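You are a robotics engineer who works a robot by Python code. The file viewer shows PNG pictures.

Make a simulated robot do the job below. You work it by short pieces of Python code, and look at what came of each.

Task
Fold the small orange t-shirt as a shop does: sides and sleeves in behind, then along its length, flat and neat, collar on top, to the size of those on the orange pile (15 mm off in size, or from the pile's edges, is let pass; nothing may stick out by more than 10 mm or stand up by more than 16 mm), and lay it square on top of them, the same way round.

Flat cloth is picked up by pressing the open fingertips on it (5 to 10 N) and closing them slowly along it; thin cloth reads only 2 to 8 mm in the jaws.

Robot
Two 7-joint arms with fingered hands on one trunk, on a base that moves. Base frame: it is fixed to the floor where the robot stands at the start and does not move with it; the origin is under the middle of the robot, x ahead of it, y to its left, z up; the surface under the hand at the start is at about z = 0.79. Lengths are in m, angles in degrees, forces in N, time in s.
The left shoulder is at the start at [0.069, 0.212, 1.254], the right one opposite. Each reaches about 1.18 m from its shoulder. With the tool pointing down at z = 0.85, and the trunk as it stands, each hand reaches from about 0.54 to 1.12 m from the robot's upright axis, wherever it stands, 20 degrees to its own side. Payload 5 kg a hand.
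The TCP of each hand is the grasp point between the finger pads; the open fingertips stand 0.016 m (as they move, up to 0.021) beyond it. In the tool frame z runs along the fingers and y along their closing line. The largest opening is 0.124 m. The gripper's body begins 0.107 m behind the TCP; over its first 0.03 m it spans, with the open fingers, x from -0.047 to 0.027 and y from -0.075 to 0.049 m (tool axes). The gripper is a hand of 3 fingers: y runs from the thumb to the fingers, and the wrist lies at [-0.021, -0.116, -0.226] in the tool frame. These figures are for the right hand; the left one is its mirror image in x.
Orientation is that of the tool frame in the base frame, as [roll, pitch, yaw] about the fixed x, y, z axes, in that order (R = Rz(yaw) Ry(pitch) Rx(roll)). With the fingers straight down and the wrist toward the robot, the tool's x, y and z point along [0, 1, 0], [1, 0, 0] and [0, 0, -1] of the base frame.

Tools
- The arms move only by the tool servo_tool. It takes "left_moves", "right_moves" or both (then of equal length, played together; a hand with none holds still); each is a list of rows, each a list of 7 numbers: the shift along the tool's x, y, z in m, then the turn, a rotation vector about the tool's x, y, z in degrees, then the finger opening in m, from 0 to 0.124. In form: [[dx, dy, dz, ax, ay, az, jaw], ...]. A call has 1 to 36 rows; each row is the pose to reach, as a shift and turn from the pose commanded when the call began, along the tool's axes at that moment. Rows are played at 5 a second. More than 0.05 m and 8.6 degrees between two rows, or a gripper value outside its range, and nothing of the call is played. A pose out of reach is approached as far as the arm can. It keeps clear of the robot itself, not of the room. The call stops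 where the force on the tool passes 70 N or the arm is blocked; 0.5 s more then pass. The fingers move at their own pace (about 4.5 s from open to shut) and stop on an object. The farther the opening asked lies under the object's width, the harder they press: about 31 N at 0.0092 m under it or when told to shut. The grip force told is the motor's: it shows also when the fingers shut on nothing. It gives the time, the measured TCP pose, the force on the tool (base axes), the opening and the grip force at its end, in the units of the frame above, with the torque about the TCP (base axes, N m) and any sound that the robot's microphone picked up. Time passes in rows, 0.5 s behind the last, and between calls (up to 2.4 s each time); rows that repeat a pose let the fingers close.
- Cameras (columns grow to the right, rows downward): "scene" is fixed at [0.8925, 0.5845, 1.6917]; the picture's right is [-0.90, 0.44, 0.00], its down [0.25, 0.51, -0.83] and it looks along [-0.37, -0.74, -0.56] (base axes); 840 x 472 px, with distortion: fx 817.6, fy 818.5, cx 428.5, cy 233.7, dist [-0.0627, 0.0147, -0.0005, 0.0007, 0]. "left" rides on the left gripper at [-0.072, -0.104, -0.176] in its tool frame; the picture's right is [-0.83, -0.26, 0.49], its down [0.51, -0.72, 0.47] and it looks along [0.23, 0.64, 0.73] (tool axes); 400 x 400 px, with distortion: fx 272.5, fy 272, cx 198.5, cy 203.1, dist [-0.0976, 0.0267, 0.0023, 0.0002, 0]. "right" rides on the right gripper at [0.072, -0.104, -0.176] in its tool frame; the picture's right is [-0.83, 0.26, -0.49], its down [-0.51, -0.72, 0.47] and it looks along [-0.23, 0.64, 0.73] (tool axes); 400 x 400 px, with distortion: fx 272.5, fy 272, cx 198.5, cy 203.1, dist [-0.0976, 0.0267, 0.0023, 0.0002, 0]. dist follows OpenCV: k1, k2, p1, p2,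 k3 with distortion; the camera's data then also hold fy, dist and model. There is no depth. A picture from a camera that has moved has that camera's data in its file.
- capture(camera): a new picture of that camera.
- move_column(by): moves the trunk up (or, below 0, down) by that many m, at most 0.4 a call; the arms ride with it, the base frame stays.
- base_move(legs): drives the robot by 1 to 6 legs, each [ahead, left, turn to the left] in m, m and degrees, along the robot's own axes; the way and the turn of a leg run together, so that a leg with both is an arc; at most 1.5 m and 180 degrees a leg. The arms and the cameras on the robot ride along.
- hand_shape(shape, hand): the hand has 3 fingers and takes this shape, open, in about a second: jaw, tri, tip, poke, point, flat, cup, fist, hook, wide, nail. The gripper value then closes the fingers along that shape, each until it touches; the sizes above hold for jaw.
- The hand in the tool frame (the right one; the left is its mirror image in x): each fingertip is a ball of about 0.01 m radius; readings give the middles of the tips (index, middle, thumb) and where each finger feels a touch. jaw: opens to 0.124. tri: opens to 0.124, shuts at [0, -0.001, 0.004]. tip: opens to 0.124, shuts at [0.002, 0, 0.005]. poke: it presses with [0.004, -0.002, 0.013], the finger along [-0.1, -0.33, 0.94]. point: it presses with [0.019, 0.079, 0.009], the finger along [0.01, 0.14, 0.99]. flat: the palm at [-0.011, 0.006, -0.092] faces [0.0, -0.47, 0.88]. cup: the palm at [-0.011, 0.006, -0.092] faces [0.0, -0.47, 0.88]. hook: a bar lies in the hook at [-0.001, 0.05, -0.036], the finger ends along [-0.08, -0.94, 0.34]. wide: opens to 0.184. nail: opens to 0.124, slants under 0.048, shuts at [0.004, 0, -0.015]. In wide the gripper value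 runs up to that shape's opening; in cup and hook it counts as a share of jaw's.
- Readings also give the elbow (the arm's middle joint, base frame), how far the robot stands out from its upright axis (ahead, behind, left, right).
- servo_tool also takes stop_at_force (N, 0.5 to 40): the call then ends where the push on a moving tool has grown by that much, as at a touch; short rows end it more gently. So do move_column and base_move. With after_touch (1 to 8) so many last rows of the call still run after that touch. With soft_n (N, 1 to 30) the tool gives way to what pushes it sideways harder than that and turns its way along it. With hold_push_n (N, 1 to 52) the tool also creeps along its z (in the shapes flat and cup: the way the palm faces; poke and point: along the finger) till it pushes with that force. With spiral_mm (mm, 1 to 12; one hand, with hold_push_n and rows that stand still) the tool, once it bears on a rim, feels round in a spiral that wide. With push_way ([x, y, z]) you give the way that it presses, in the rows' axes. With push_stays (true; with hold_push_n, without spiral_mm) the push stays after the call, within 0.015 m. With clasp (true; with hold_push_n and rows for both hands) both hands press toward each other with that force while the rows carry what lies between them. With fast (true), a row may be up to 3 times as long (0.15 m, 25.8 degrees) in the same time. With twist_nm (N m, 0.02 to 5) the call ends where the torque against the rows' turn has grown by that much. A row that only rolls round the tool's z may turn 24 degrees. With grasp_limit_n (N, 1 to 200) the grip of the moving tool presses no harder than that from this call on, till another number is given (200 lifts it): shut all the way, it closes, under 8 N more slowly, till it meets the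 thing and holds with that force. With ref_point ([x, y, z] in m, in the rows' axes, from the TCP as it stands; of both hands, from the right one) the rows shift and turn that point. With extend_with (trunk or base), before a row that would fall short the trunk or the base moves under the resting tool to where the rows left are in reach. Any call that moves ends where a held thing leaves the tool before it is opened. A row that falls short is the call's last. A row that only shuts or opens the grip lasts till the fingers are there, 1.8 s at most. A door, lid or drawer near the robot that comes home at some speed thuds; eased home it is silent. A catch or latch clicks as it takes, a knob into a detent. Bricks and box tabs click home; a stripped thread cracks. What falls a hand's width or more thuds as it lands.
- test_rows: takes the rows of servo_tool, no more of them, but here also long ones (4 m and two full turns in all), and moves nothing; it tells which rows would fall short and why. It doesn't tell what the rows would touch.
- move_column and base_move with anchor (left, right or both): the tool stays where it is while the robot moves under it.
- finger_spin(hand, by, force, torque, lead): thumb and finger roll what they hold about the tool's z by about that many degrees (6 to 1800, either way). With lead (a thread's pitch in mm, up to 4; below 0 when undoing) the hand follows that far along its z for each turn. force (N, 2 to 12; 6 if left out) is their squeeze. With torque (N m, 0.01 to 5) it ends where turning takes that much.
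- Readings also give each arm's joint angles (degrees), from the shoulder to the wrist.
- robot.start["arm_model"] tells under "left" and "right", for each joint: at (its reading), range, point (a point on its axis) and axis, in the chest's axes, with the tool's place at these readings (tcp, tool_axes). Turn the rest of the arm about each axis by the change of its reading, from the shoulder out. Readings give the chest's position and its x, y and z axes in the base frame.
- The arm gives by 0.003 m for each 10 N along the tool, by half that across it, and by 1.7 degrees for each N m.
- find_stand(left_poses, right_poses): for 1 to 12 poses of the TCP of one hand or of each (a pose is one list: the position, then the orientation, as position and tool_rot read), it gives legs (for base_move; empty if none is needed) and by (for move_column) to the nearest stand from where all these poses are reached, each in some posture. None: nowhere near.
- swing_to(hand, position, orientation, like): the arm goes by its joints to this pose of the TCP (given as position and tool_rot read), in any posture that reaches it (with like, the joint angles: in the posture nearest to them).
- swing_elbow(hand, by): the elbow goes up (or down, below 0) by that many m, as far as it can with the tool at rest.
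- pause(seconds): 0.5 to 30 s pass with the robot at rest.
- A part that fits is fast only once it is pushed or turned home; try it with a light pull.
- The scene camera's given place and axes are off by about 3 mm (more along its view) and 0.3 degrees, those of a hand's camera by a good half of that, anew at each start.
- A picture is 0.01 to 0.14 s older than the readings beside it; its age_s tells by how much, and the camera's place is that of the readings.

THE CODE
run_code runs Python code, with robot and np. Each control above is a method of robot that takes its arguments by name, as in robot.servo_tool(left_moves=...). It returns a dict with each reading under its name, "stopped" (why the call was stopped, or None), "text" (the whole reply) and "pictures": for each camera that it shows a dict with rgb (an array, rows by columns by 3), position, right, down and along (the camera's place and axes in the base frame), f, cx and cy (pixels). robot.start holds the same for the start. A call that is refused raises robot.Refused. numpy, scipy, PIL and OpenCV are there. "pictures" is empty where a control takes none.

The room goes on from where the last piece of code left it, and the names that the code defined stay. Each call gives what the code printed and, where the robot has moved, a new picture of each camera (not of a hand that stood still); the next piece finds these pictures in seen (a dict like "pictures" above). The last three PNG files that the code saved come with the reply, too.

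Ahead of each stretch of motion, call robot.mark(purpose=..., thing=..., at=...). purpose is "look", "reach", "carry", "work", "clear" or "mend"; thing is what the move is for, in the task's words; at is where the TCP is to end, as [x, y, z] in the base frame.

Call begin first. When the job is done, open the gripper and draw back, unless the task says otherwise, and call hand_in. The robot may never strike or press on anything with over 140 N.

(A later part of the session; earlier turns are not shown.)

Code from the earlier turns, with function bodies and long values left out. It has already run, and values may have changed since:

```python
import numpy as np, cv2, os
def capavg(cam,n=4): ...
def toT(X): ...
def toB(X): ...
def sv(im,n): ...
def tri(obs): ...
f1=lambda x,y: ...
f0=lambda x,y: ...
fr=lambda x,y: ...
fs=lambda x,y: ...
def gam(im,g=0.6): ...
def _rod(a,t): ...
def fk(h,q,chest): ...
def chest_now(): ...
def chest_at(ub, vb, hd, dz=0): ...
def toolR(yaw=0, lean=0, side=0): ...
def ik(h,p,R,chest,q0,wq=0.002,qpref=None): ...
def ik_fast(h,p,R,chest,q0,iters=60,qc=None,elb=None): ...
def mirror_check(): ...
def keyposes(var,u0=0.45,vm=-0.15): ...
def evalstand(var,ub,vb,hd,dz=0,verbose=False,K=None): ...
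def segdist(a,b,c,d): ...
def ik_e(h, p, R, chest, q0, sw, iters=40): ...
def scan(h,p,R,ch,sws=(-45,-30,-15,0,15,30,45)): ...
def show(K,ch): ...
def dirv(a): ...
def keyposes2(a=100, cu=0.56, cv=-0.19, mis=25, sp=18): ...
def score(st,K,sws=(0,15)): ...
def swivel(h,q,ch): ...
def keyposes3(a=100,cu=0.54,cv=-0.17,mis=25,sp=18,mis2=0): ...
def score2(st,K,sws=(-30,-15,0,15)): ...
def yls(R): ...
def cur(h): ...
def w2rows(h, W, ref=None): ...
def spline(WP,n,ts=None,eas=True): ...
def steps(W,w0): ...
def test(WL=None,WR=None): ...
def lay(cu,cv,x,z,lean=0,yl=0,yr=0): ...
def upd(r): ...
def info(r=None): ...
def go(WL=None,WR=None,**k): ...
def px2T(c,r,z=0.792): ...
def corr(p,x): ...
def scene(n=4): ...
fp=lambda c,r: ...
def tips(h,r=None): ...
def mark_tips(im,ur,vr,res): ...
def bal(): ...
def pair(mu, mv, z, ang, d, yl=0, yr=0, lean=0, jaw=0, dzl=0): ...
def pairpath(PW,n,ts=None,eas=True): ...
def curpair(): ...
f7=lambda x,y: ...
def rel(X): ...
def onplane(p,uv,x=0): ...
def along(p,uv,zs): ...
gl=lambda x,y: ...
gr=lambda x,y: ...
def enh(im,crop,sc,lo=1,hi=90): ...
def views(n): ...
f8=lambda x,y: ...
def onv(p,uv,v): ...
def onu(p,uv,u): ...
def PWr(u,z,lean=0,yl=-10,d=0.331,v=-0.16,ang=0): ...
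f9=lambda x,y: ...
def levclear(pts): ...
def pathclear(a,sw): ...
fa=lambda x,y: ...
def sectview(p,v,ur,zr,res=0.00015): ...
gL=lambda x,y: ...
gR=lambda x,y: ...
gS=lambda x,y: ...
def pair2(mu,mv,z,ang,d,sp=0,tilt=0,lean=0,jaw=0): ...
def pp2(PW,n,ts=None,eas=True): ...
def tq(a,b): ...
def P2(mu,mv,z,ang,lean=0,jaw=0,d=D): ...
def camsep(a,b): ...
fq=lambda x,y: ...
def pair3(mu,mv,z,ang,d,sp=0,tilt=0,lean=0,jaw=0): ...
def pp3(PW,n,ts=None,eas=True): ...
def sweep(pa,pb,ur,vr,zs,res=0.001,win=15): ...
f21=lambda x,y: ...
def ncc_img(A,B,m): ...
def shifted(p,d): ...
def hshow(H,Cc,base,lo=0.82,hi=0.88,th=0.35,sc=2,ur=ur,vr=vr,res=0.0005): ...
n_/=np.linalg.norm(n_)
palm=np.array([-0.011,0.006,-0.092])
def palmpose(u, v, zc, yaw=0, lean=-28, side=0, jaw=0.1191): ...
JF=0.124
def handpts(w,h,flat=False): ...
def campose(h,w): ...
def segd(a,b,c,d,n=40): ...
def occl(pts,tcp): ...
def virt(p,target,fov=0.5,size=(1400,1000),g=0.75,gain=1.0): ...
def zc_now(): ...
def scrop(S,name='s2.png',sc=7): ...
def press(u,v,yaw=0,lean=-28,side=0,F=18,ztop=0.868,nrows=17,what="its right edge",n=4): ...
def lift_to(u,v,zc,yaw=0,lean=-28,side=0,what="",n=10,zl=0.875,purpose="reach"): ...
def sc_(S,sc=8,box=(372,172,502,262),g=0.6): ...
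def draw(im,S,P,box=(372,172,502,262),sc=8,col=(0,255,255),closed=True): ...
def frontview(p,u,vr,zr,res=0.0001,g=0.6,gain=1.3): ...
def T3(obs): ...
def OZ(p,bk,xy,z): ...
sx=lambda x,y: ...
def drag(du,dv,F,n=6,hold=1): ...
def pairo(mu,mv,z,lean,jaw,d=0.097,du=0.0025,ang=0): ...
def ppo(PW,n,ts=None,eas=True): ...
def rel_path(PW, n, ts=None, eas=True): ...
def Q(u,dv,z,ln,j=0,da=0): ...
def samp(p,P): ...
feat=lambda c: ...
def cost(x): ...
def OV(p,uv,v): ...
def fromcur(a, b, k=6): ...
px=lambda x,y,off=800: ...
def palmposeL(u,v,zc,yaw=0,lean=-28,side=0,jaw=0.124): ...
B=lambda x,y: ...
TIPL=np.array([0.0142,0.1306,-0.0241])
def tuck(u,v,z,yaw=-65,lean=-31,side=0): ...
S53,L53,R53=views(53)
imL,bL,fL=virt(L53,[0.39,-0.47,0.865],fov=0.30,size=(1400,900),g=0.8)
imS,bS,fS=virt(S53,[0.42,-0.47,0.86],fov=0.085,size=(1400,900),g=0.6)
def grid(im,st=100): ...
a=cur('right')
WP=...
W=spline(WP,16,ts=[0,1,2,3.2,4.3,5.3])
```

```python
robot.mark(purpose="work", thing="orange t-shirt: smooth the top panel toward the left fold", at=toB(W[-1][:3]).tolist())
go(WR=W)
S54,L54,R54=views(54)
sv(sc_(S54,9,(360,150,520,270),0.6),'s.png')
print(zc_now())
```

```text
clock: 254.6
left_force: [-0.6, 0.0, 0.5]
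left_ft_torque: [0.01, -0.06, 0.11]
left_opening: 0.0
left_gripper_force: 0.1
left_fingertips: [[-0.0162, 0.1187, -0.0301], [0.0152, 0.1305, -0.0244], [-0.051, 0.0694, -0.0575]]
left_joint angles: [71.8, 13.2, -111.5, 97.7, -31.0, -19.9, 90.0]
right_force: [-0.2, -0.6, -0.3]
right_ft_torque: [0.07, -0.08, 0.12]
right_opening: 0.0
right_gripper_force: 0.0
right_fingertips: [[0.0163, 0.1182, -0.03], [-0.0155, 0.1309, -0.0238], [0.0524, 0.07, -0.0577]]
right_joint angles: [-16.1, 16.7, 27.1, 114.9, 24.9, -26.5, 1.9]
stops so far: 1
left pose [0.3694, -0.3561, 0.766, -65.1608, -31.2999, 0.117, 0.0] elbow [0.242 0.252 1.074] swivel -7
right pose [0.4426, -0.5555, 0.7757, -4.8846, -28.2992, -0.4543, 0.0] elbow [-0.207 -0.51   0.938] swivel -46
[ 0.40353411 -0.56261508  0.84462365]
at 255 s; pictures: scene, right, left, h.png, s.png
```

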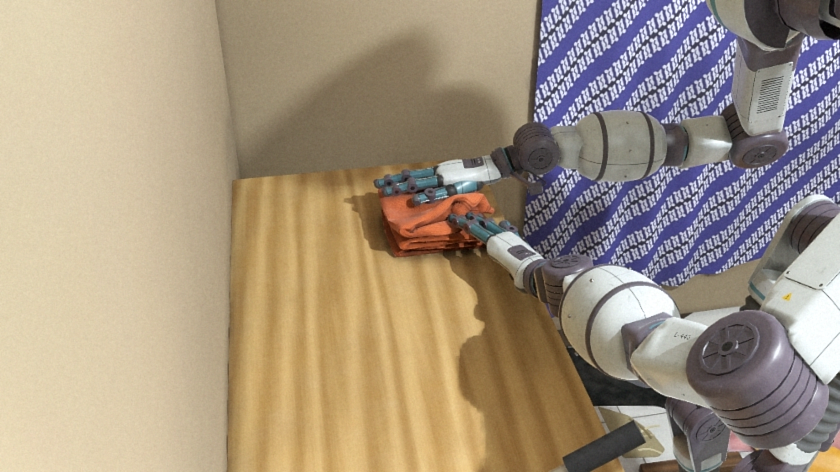

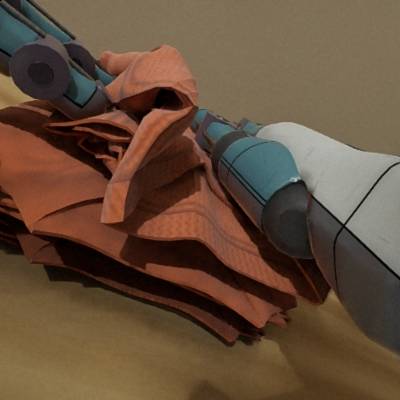

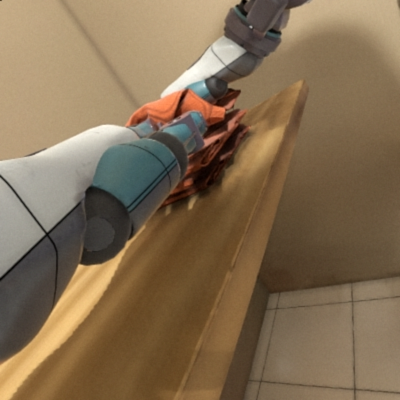

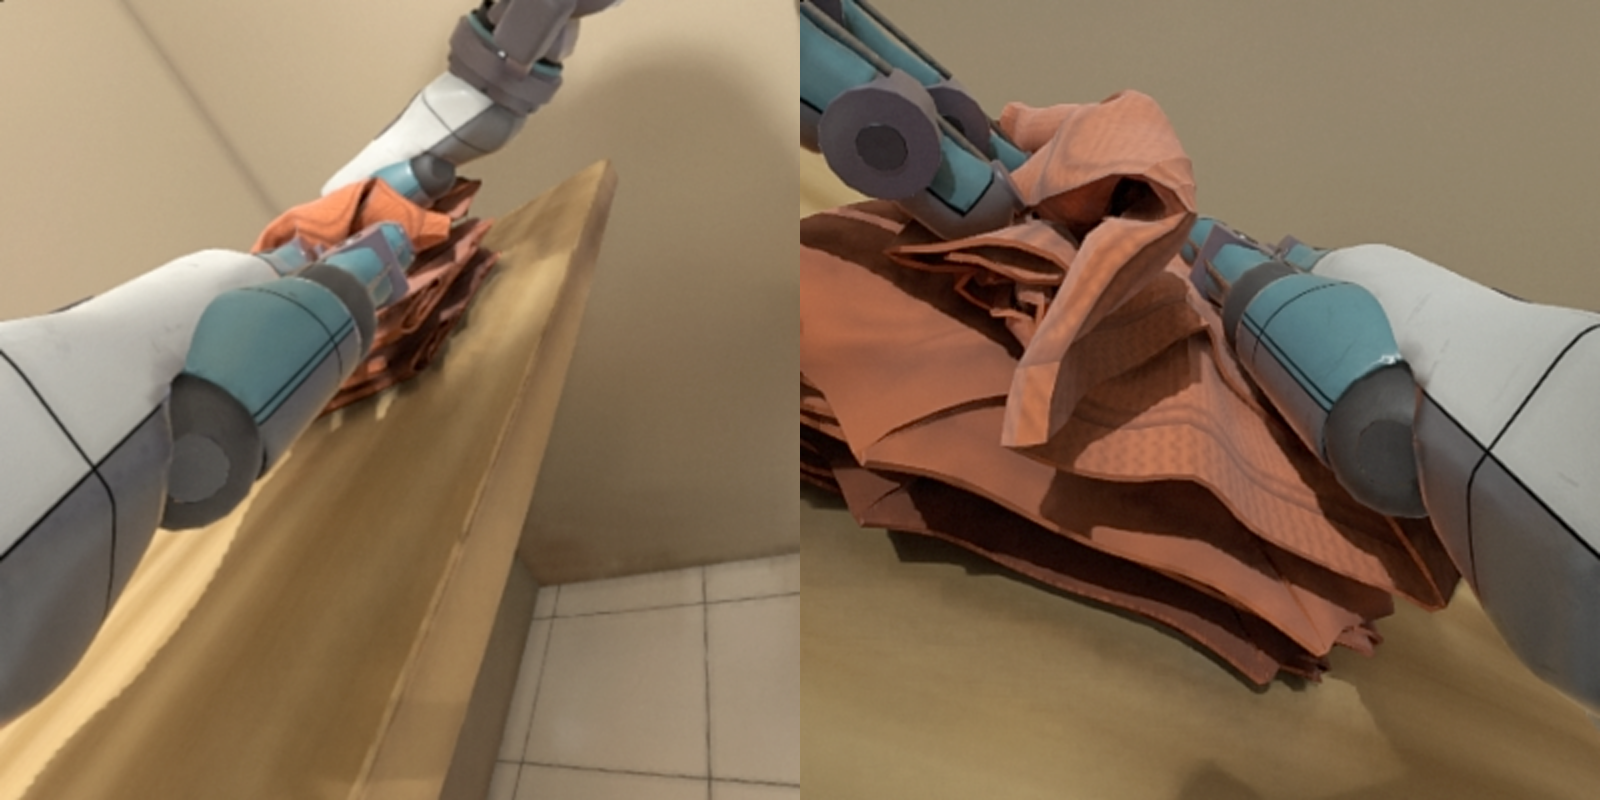

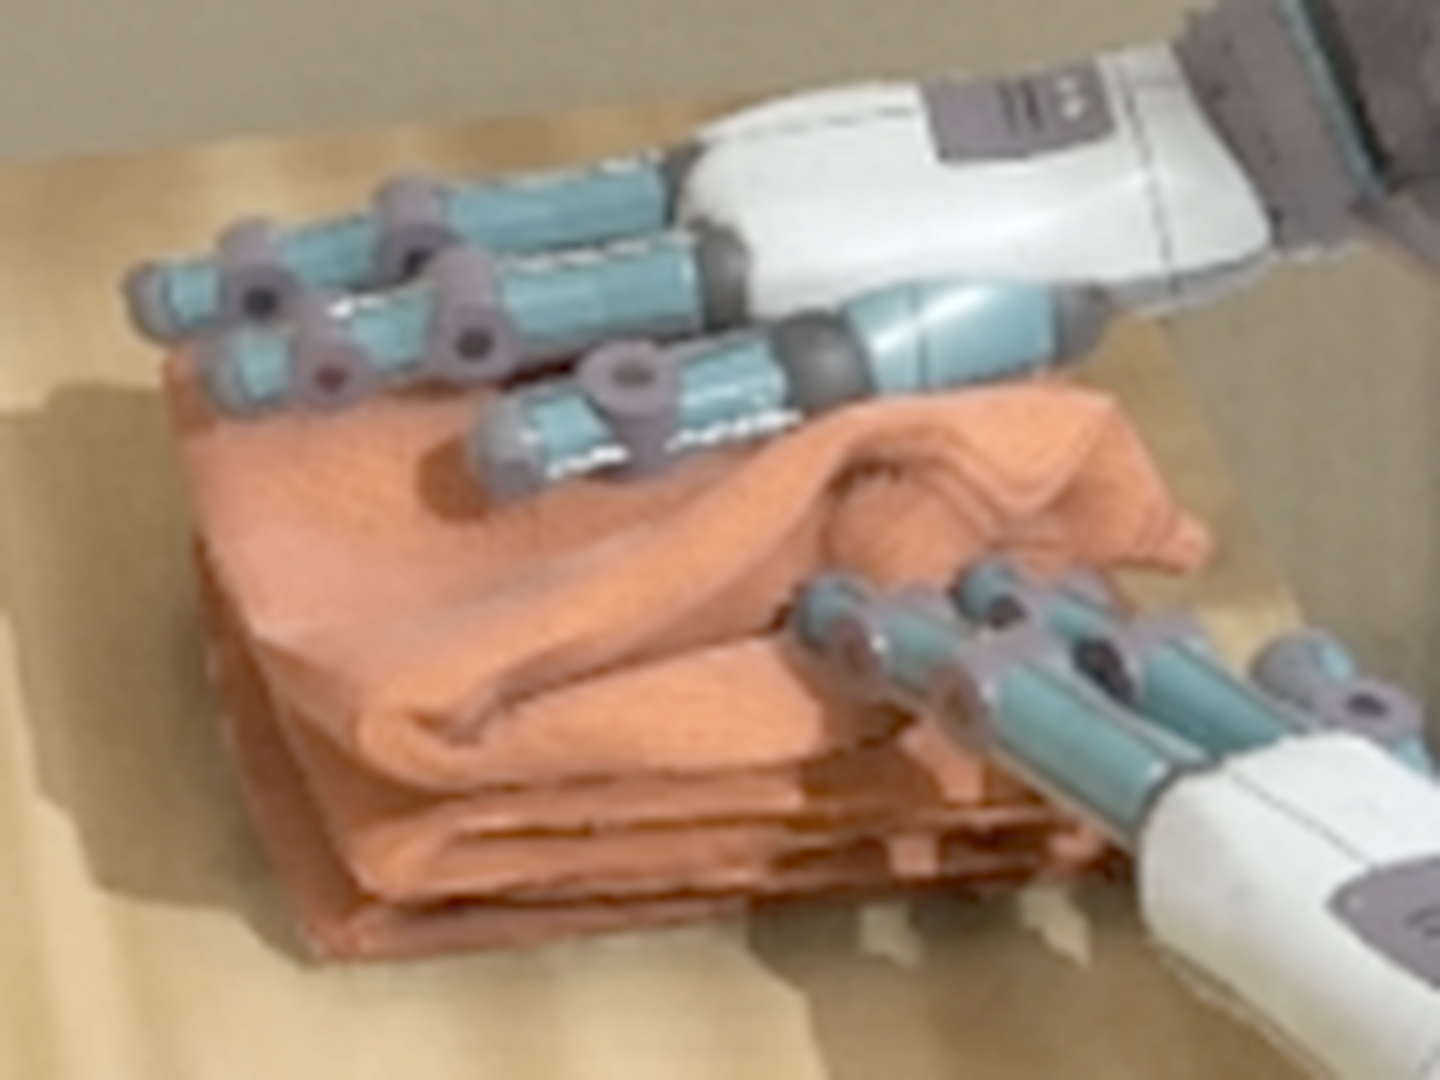

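```python
sv(frontview(R54,0.375,(-0.58,-0.40),(0.79,0.91),res=0.00012,g=0.7,gain=1.4),'f.png')
imR,bR,fR=virt(R54,[0.38,-0.49,0.85],fov=0.7,size=(1400,1000),g=0.7,gain=1.3)
sv(grid(imR),'r.png')
```

```text
at 255 s; pictures: f.png, r.png
```

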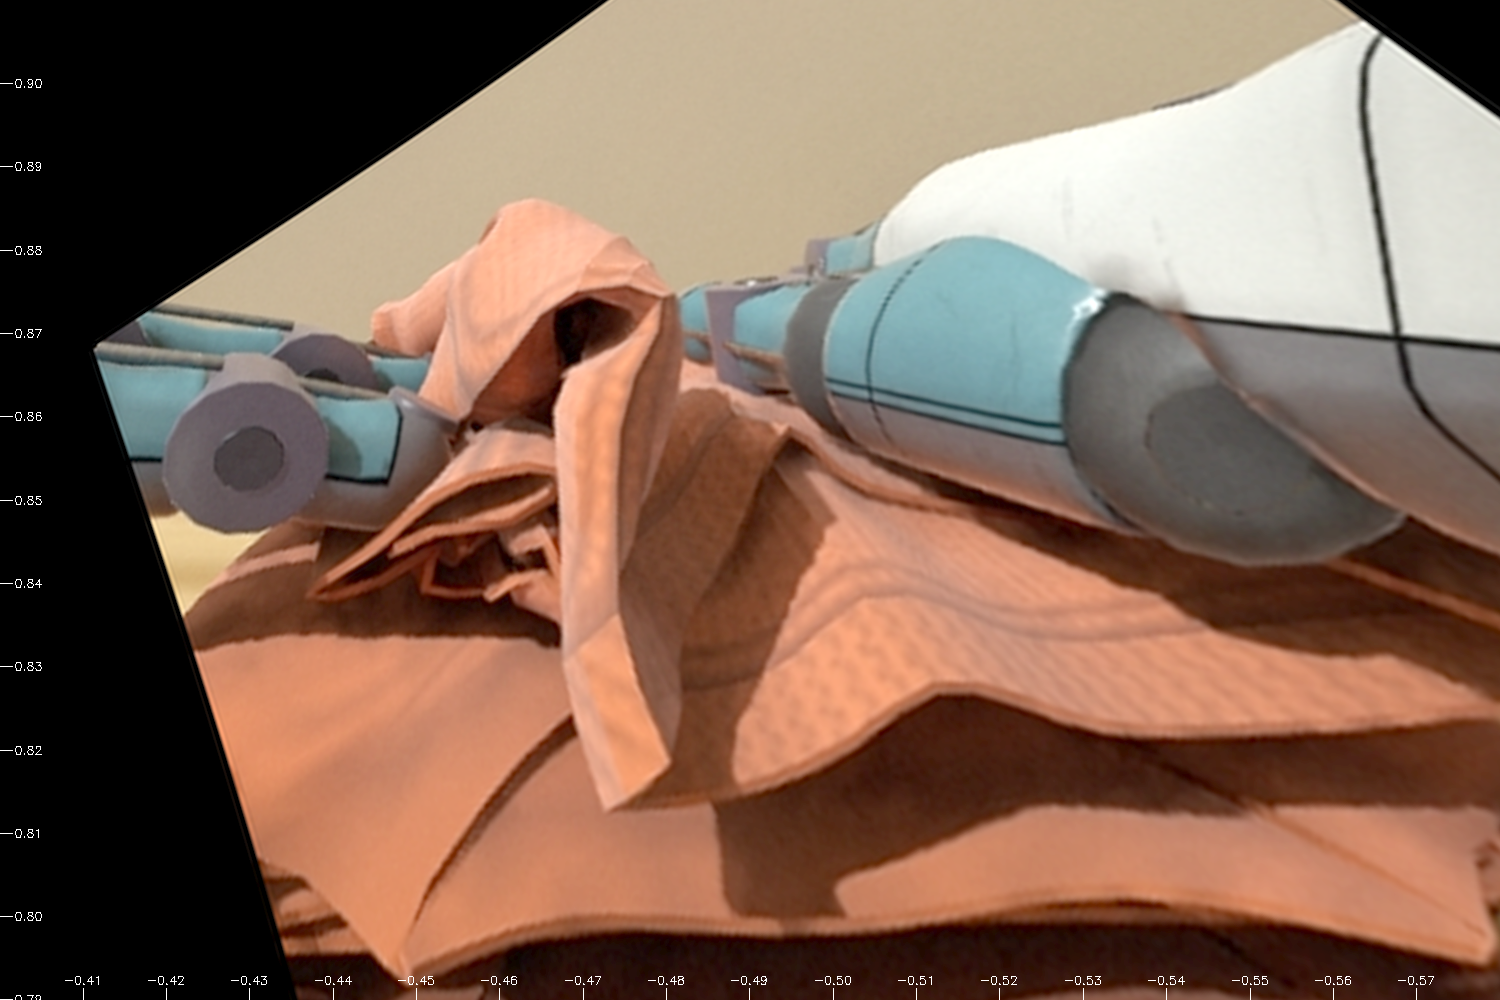

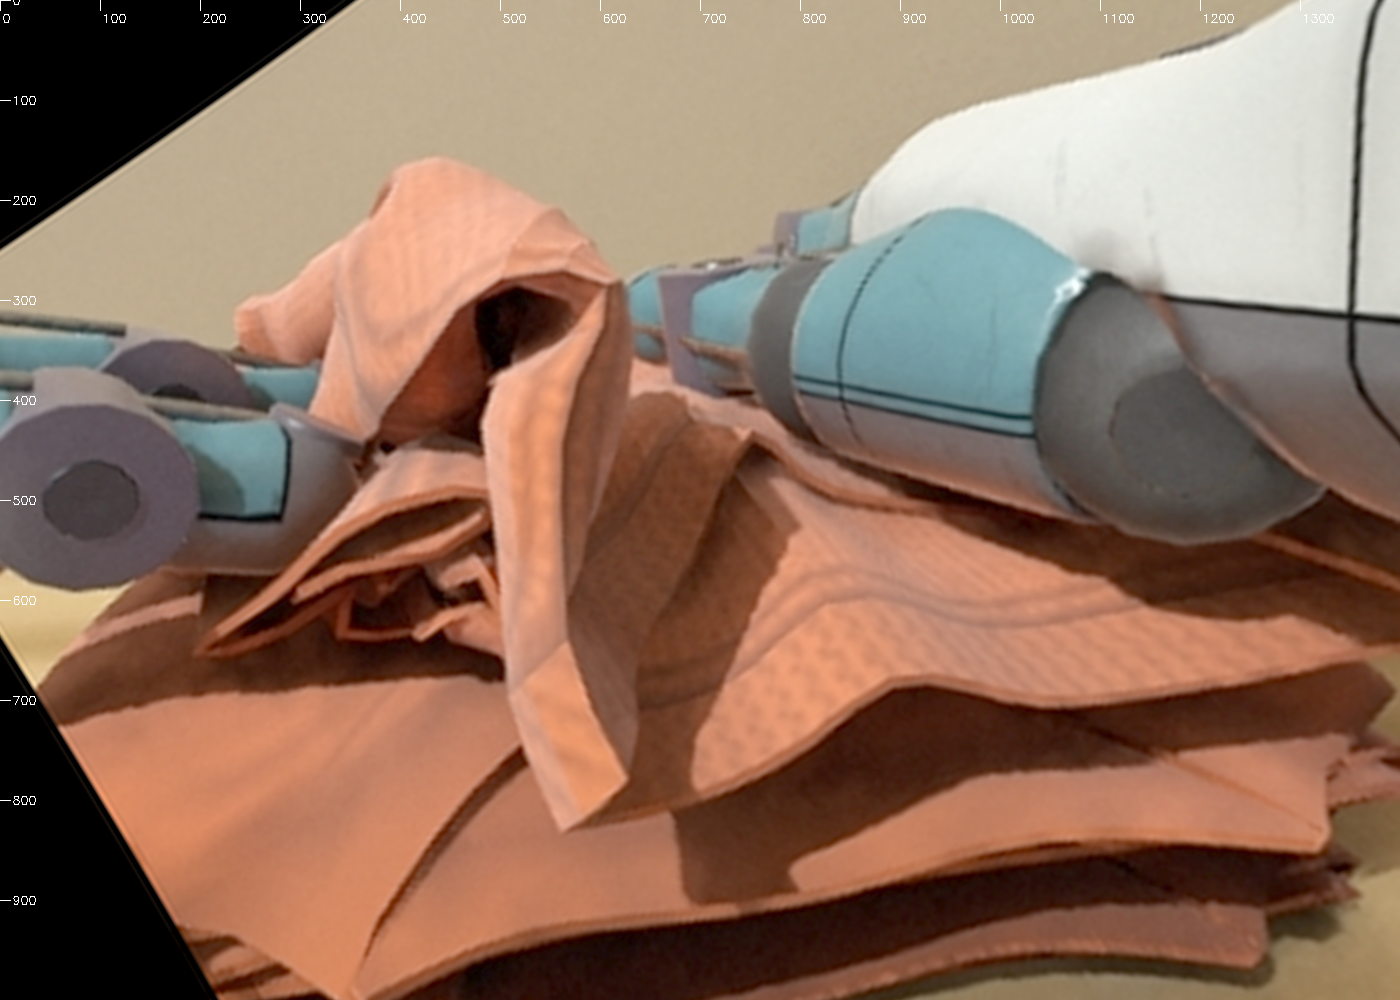

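```python
a=cur('right'); a[6]=JF
WP=[a,palmpose(0.4035,-0.561,0.8412,-5.5,jaw=JF),palmpose(0.404,-0.548,0.8412,-11,jaw=JF),palmpose(0.400,-0.532,0.852,-12,jaw=JF),palmpose(0.397,-0.512,0.861,-12,jaw=JF),palmpose(0.396,-0.493,0.869,-12,jaw=JF)]
W=spline(WP,18,ts=[0,0.8,2.4,3.8,5,6.2])
print(steps(W,a)); test(WR=W)
print(handpts(W[-1],'right',True).round(3))
robot.mark(purpose="work", thing="orange t-shirt: wipe the left shoulder over into its fold", at=toB(W[-1][:3]).tolist())
go(WR=W,stop_at_force=7)
S55,L55,R55=views(55)
sv(sc_(S55,9,(360,150,520,270),0.6),'s.png')
print(zc_now())
sv(frontview(R55,0.375,(-0.56,-0.38),(0.79,0.91),res=0.00012,g=0.7,gain=1.4),'f.png')
```

```text
(np.float64(0.0076), np.float64(1.8))
every row is in reach
right fingertips at the last pose, as now bent (base frame): [[0.375, -0.617, 0.881], [0.373, -0.651, 0.882], [0.342, -0.559, 0.884]]
[[ 0.28  -0.383  0.907]
 [ 0.227 -0.467  0.945]
 [ 0.385 -0.479  0.897]
 [ 0.332 -0.468  0.891]
 [ 0.526 -0.494  0.878]
 [ 0.534 -0.527  0.879]
 [ 0.479 -0.442  0.882]]
clock: 259.2
left_force: [-0.7, -0.3, 0.3]
left_ft_torque: [0.07, -0.06, 0.13]
left_opening: 0.0
left_gripper_force: 0.2
left_fingertips: [[-0.0162, 0.1187, -0.0301], [0.0152, 0.1305, -0.0244], [-0.051, 0.0694, -0.0575]]
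left_joint angles: [72.1, 13.2, -111.6, 97.8, -30.8, -20.0, 90.0]
right_force: [-0.5, -1.1, -0.3]
right_ft_torque: [0.11, -0.09, 0.17]
right_opening: 0.0
right_gripper_force: 0.1
right_fingertips: [[0.0163, 0.1182, -0.03], [-0.0155, 0.1309, -0.0238], [0.0512, 0.0688, -0.0588]]
right_joint angles: [-15.4, 12.1, 20.6, 123.5, -1.9, -34.7, 24.8]
stops so far: 1
left pose [0.37, -0.3563, 0.7664, -65.1216, -31.2998, 0.2341, 0.0] elbow [0.243 0.252 1.074] swivel -7
right pose [0.4345, -0.4902, 0.7999, -12.2063, -27.9998, 0.2265, 0.0] elbow [-0.216 -0.469  0.925] swivel -55
[ 0.39509714 -0.4932456   0.86890922]
at 259 s; pictures: scene, right, h.png, s.png, f.png
```

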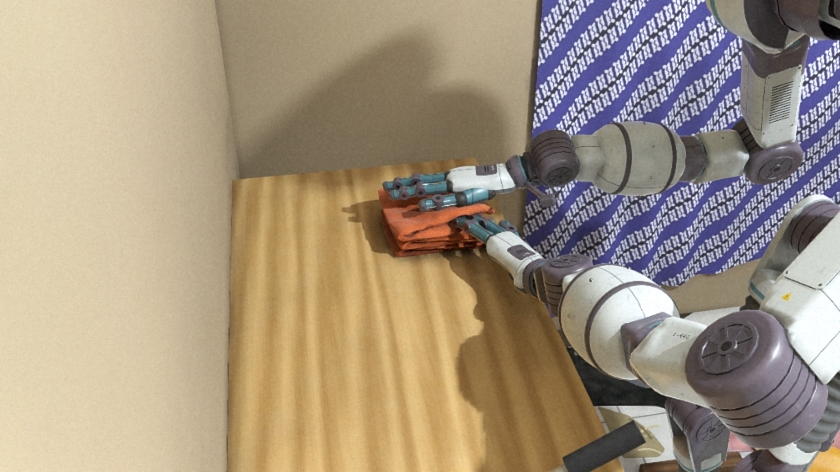

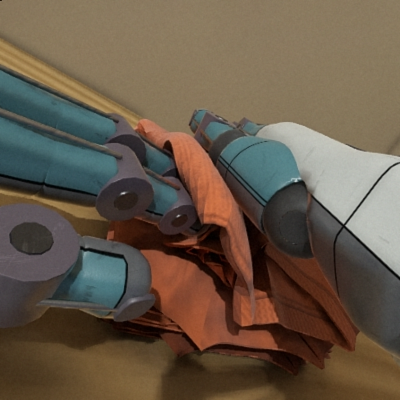

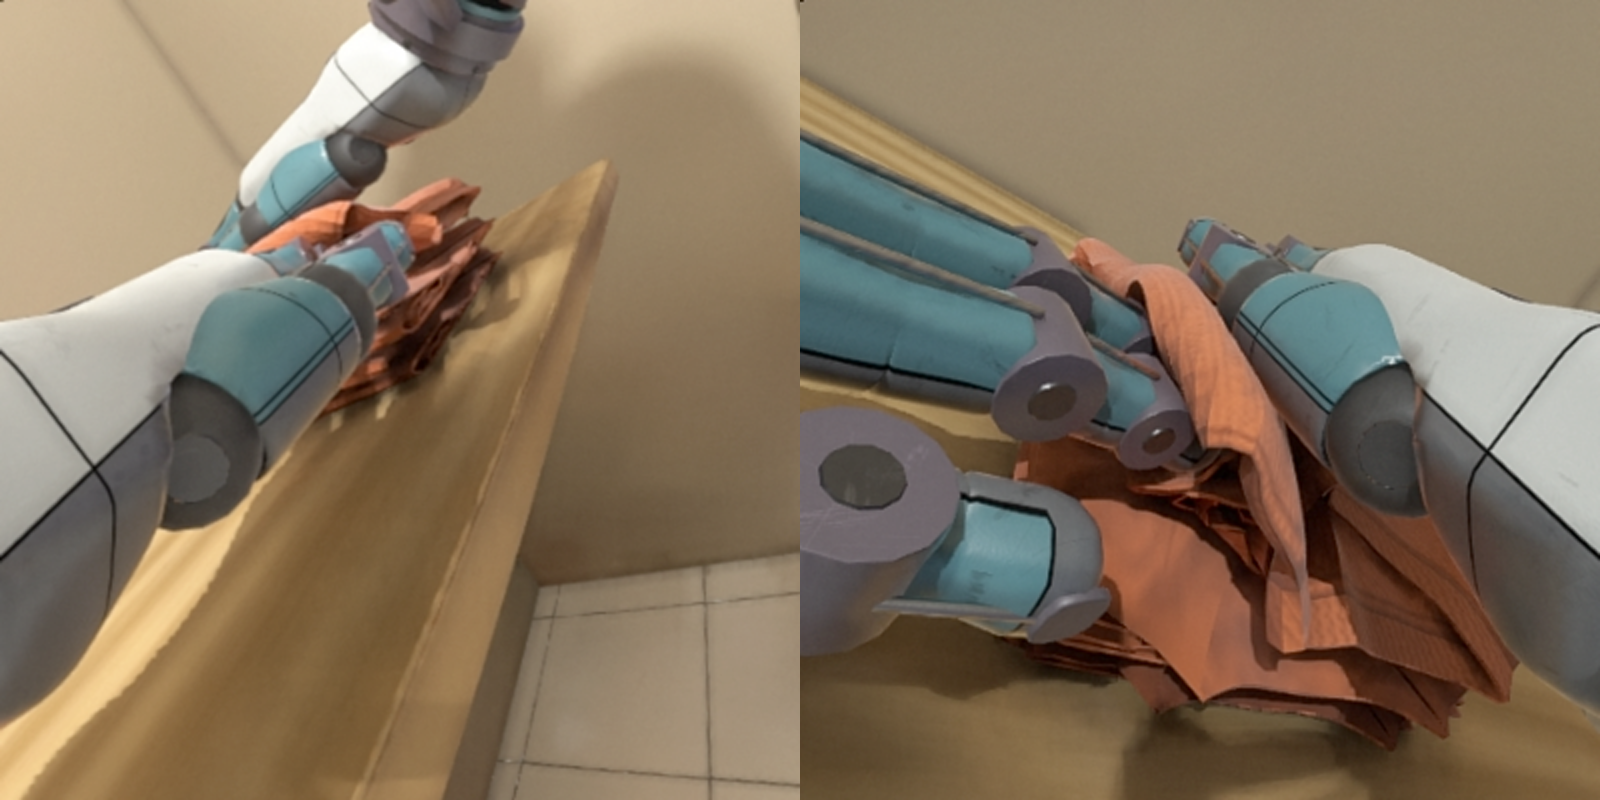

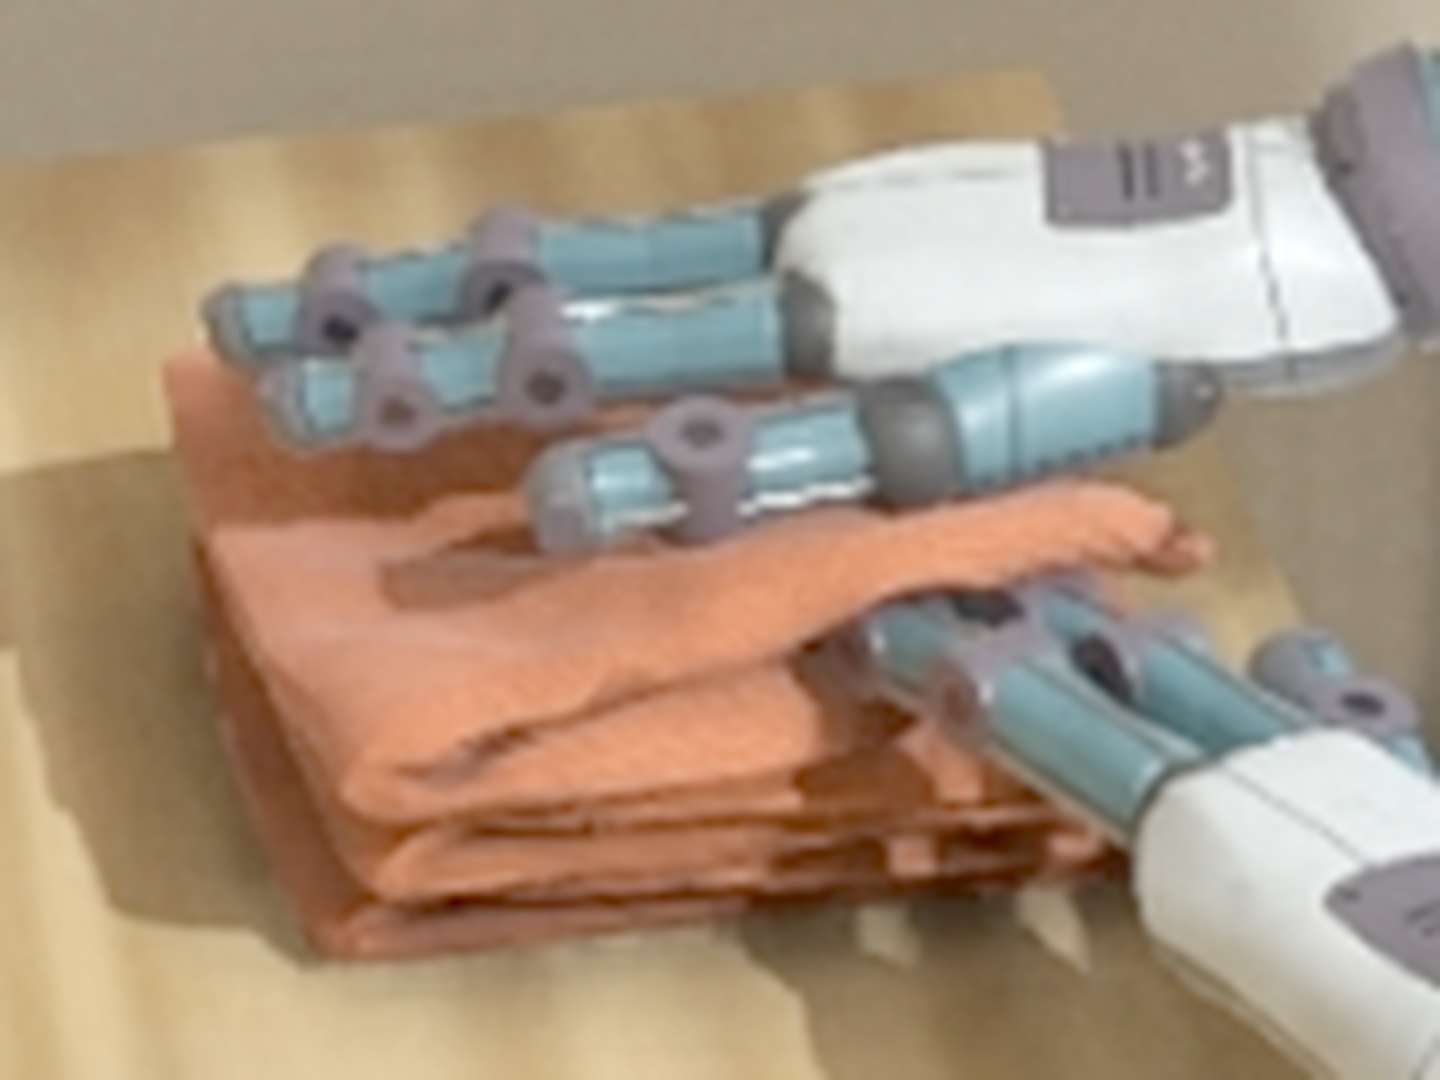

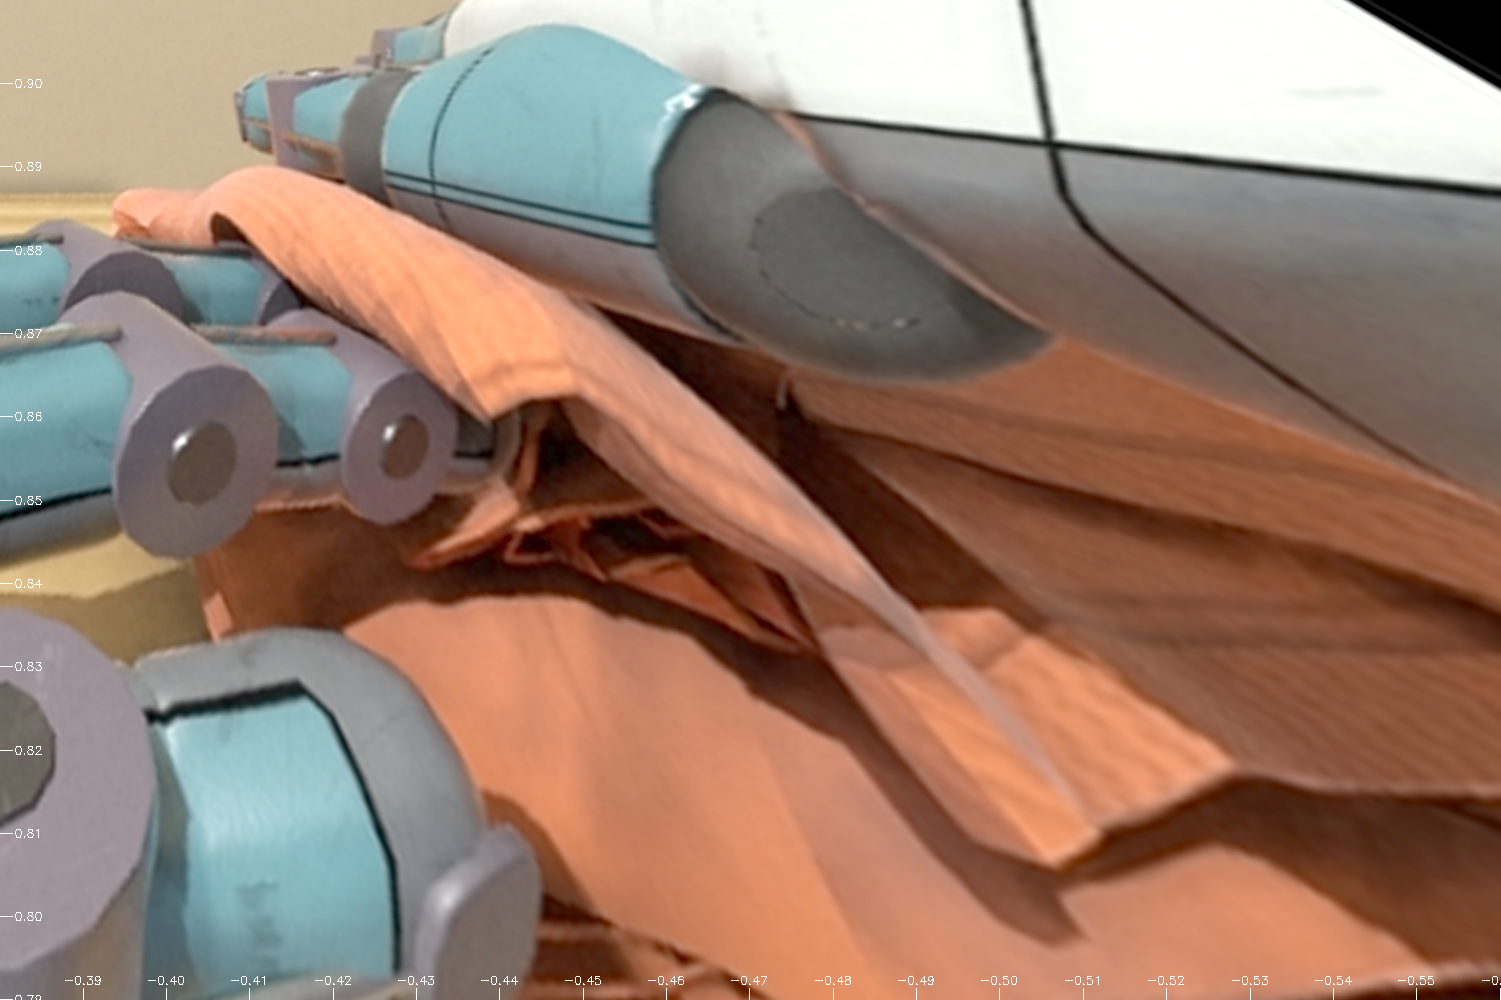

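```python
aL=cur('left'); aL[6]=JF; aR=cur('right'); aR[6]=JF
WL=spline([aL,tuck(0.425,-0.430,0.853),tuck(0.423,-0.405,0.852),tuck(0.420,-0.365,0.853)],14,ts=[0,1,2.2,4])
WR=spline([aR,palmpose(0.396,-0.492,0.864,-12,jaw=JF),palmpose(0.396,-0.489,0.854,-12,jaw=JF),palmpose(0.396,-0.484,0.8445,-12,jaw=JF)],14,ts=[0,1,2.2,4])
print(steps(WL,aL),steps(WR,aR),tq(WL,WR),camsep(WL,WR),pathclear(WL,-7))
robot.mark(purpose="work", thing="orange t-shirt: draw the fingers out of the left fold and lay it down", at=toB(WR[-1][:3]).tolist())
go(WL=WL,WR=WR,stop_at_force=7)
S56,L56,R56=views(56)
sv(sc_(S56,9,(360,150,520,270),0.6),'s.png')
print(zc_now())
sv(frontview(R56,0.375,(-0.56,-0.38),(0.79,0.91),res=0.00012,g=0.7,gain=1.4),'f.png')
```

```text
(np.float64(0.0082), np.float64(0.1)) (np.float64(0.0033), np.float64(0.1)) ['every row is in reach'] 0.17482867730774843 ([49, 63, 77], 36)
clock: 263.2
left_force: [-0.5, -0.4, 0.3]
left_ft_torque: [0.1, -0.05, 0.1]
left_opening: 0.0
left_gripper_force: 0.0
left_fingertips: [[-0.0162, 0.1187, -0.0301], [0.0152, 0.1305, -0.0244], [-0.051, 0.0694, -0.0575]]
left_joint angles: [71.7, 22.0, -110.6, 102.2, -35.5, -16.0, 92.0]
right_force: [-0.4, -1.0, 0.4]
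right_ft_torque: [0.13, -0.07, 0.16]
right_opening: 0.0
right_gripper_force: 0.1
right_fingertips: [[0.0163, 0.1182, -0.03], [-0.0155, 0.1309, -0.0238], [0.0512, 0.0688, -0.0588]]
right_joint angles: [-15.5, 12.4, 18.1, 120.7, -6.6, -32.3, 29.2]
stops so far: 1
left pose [0.3653, -0.281, 0.7649, -64.7197, -30.9995, -0.35, 0.0] elbow [0.213 0.318 1.083] swivel -5
right pose [0.4357, -0.481, 0.7761, -12.2063, -27.9998, 0.2265, 0.0] elbow [-0.215 -0.471  0.925] swivel -55
[ 0.39625182 -0.48399429  0.84510922]
at 263 s; pictures: scene, right, left, h.png, s.png, f.png
```

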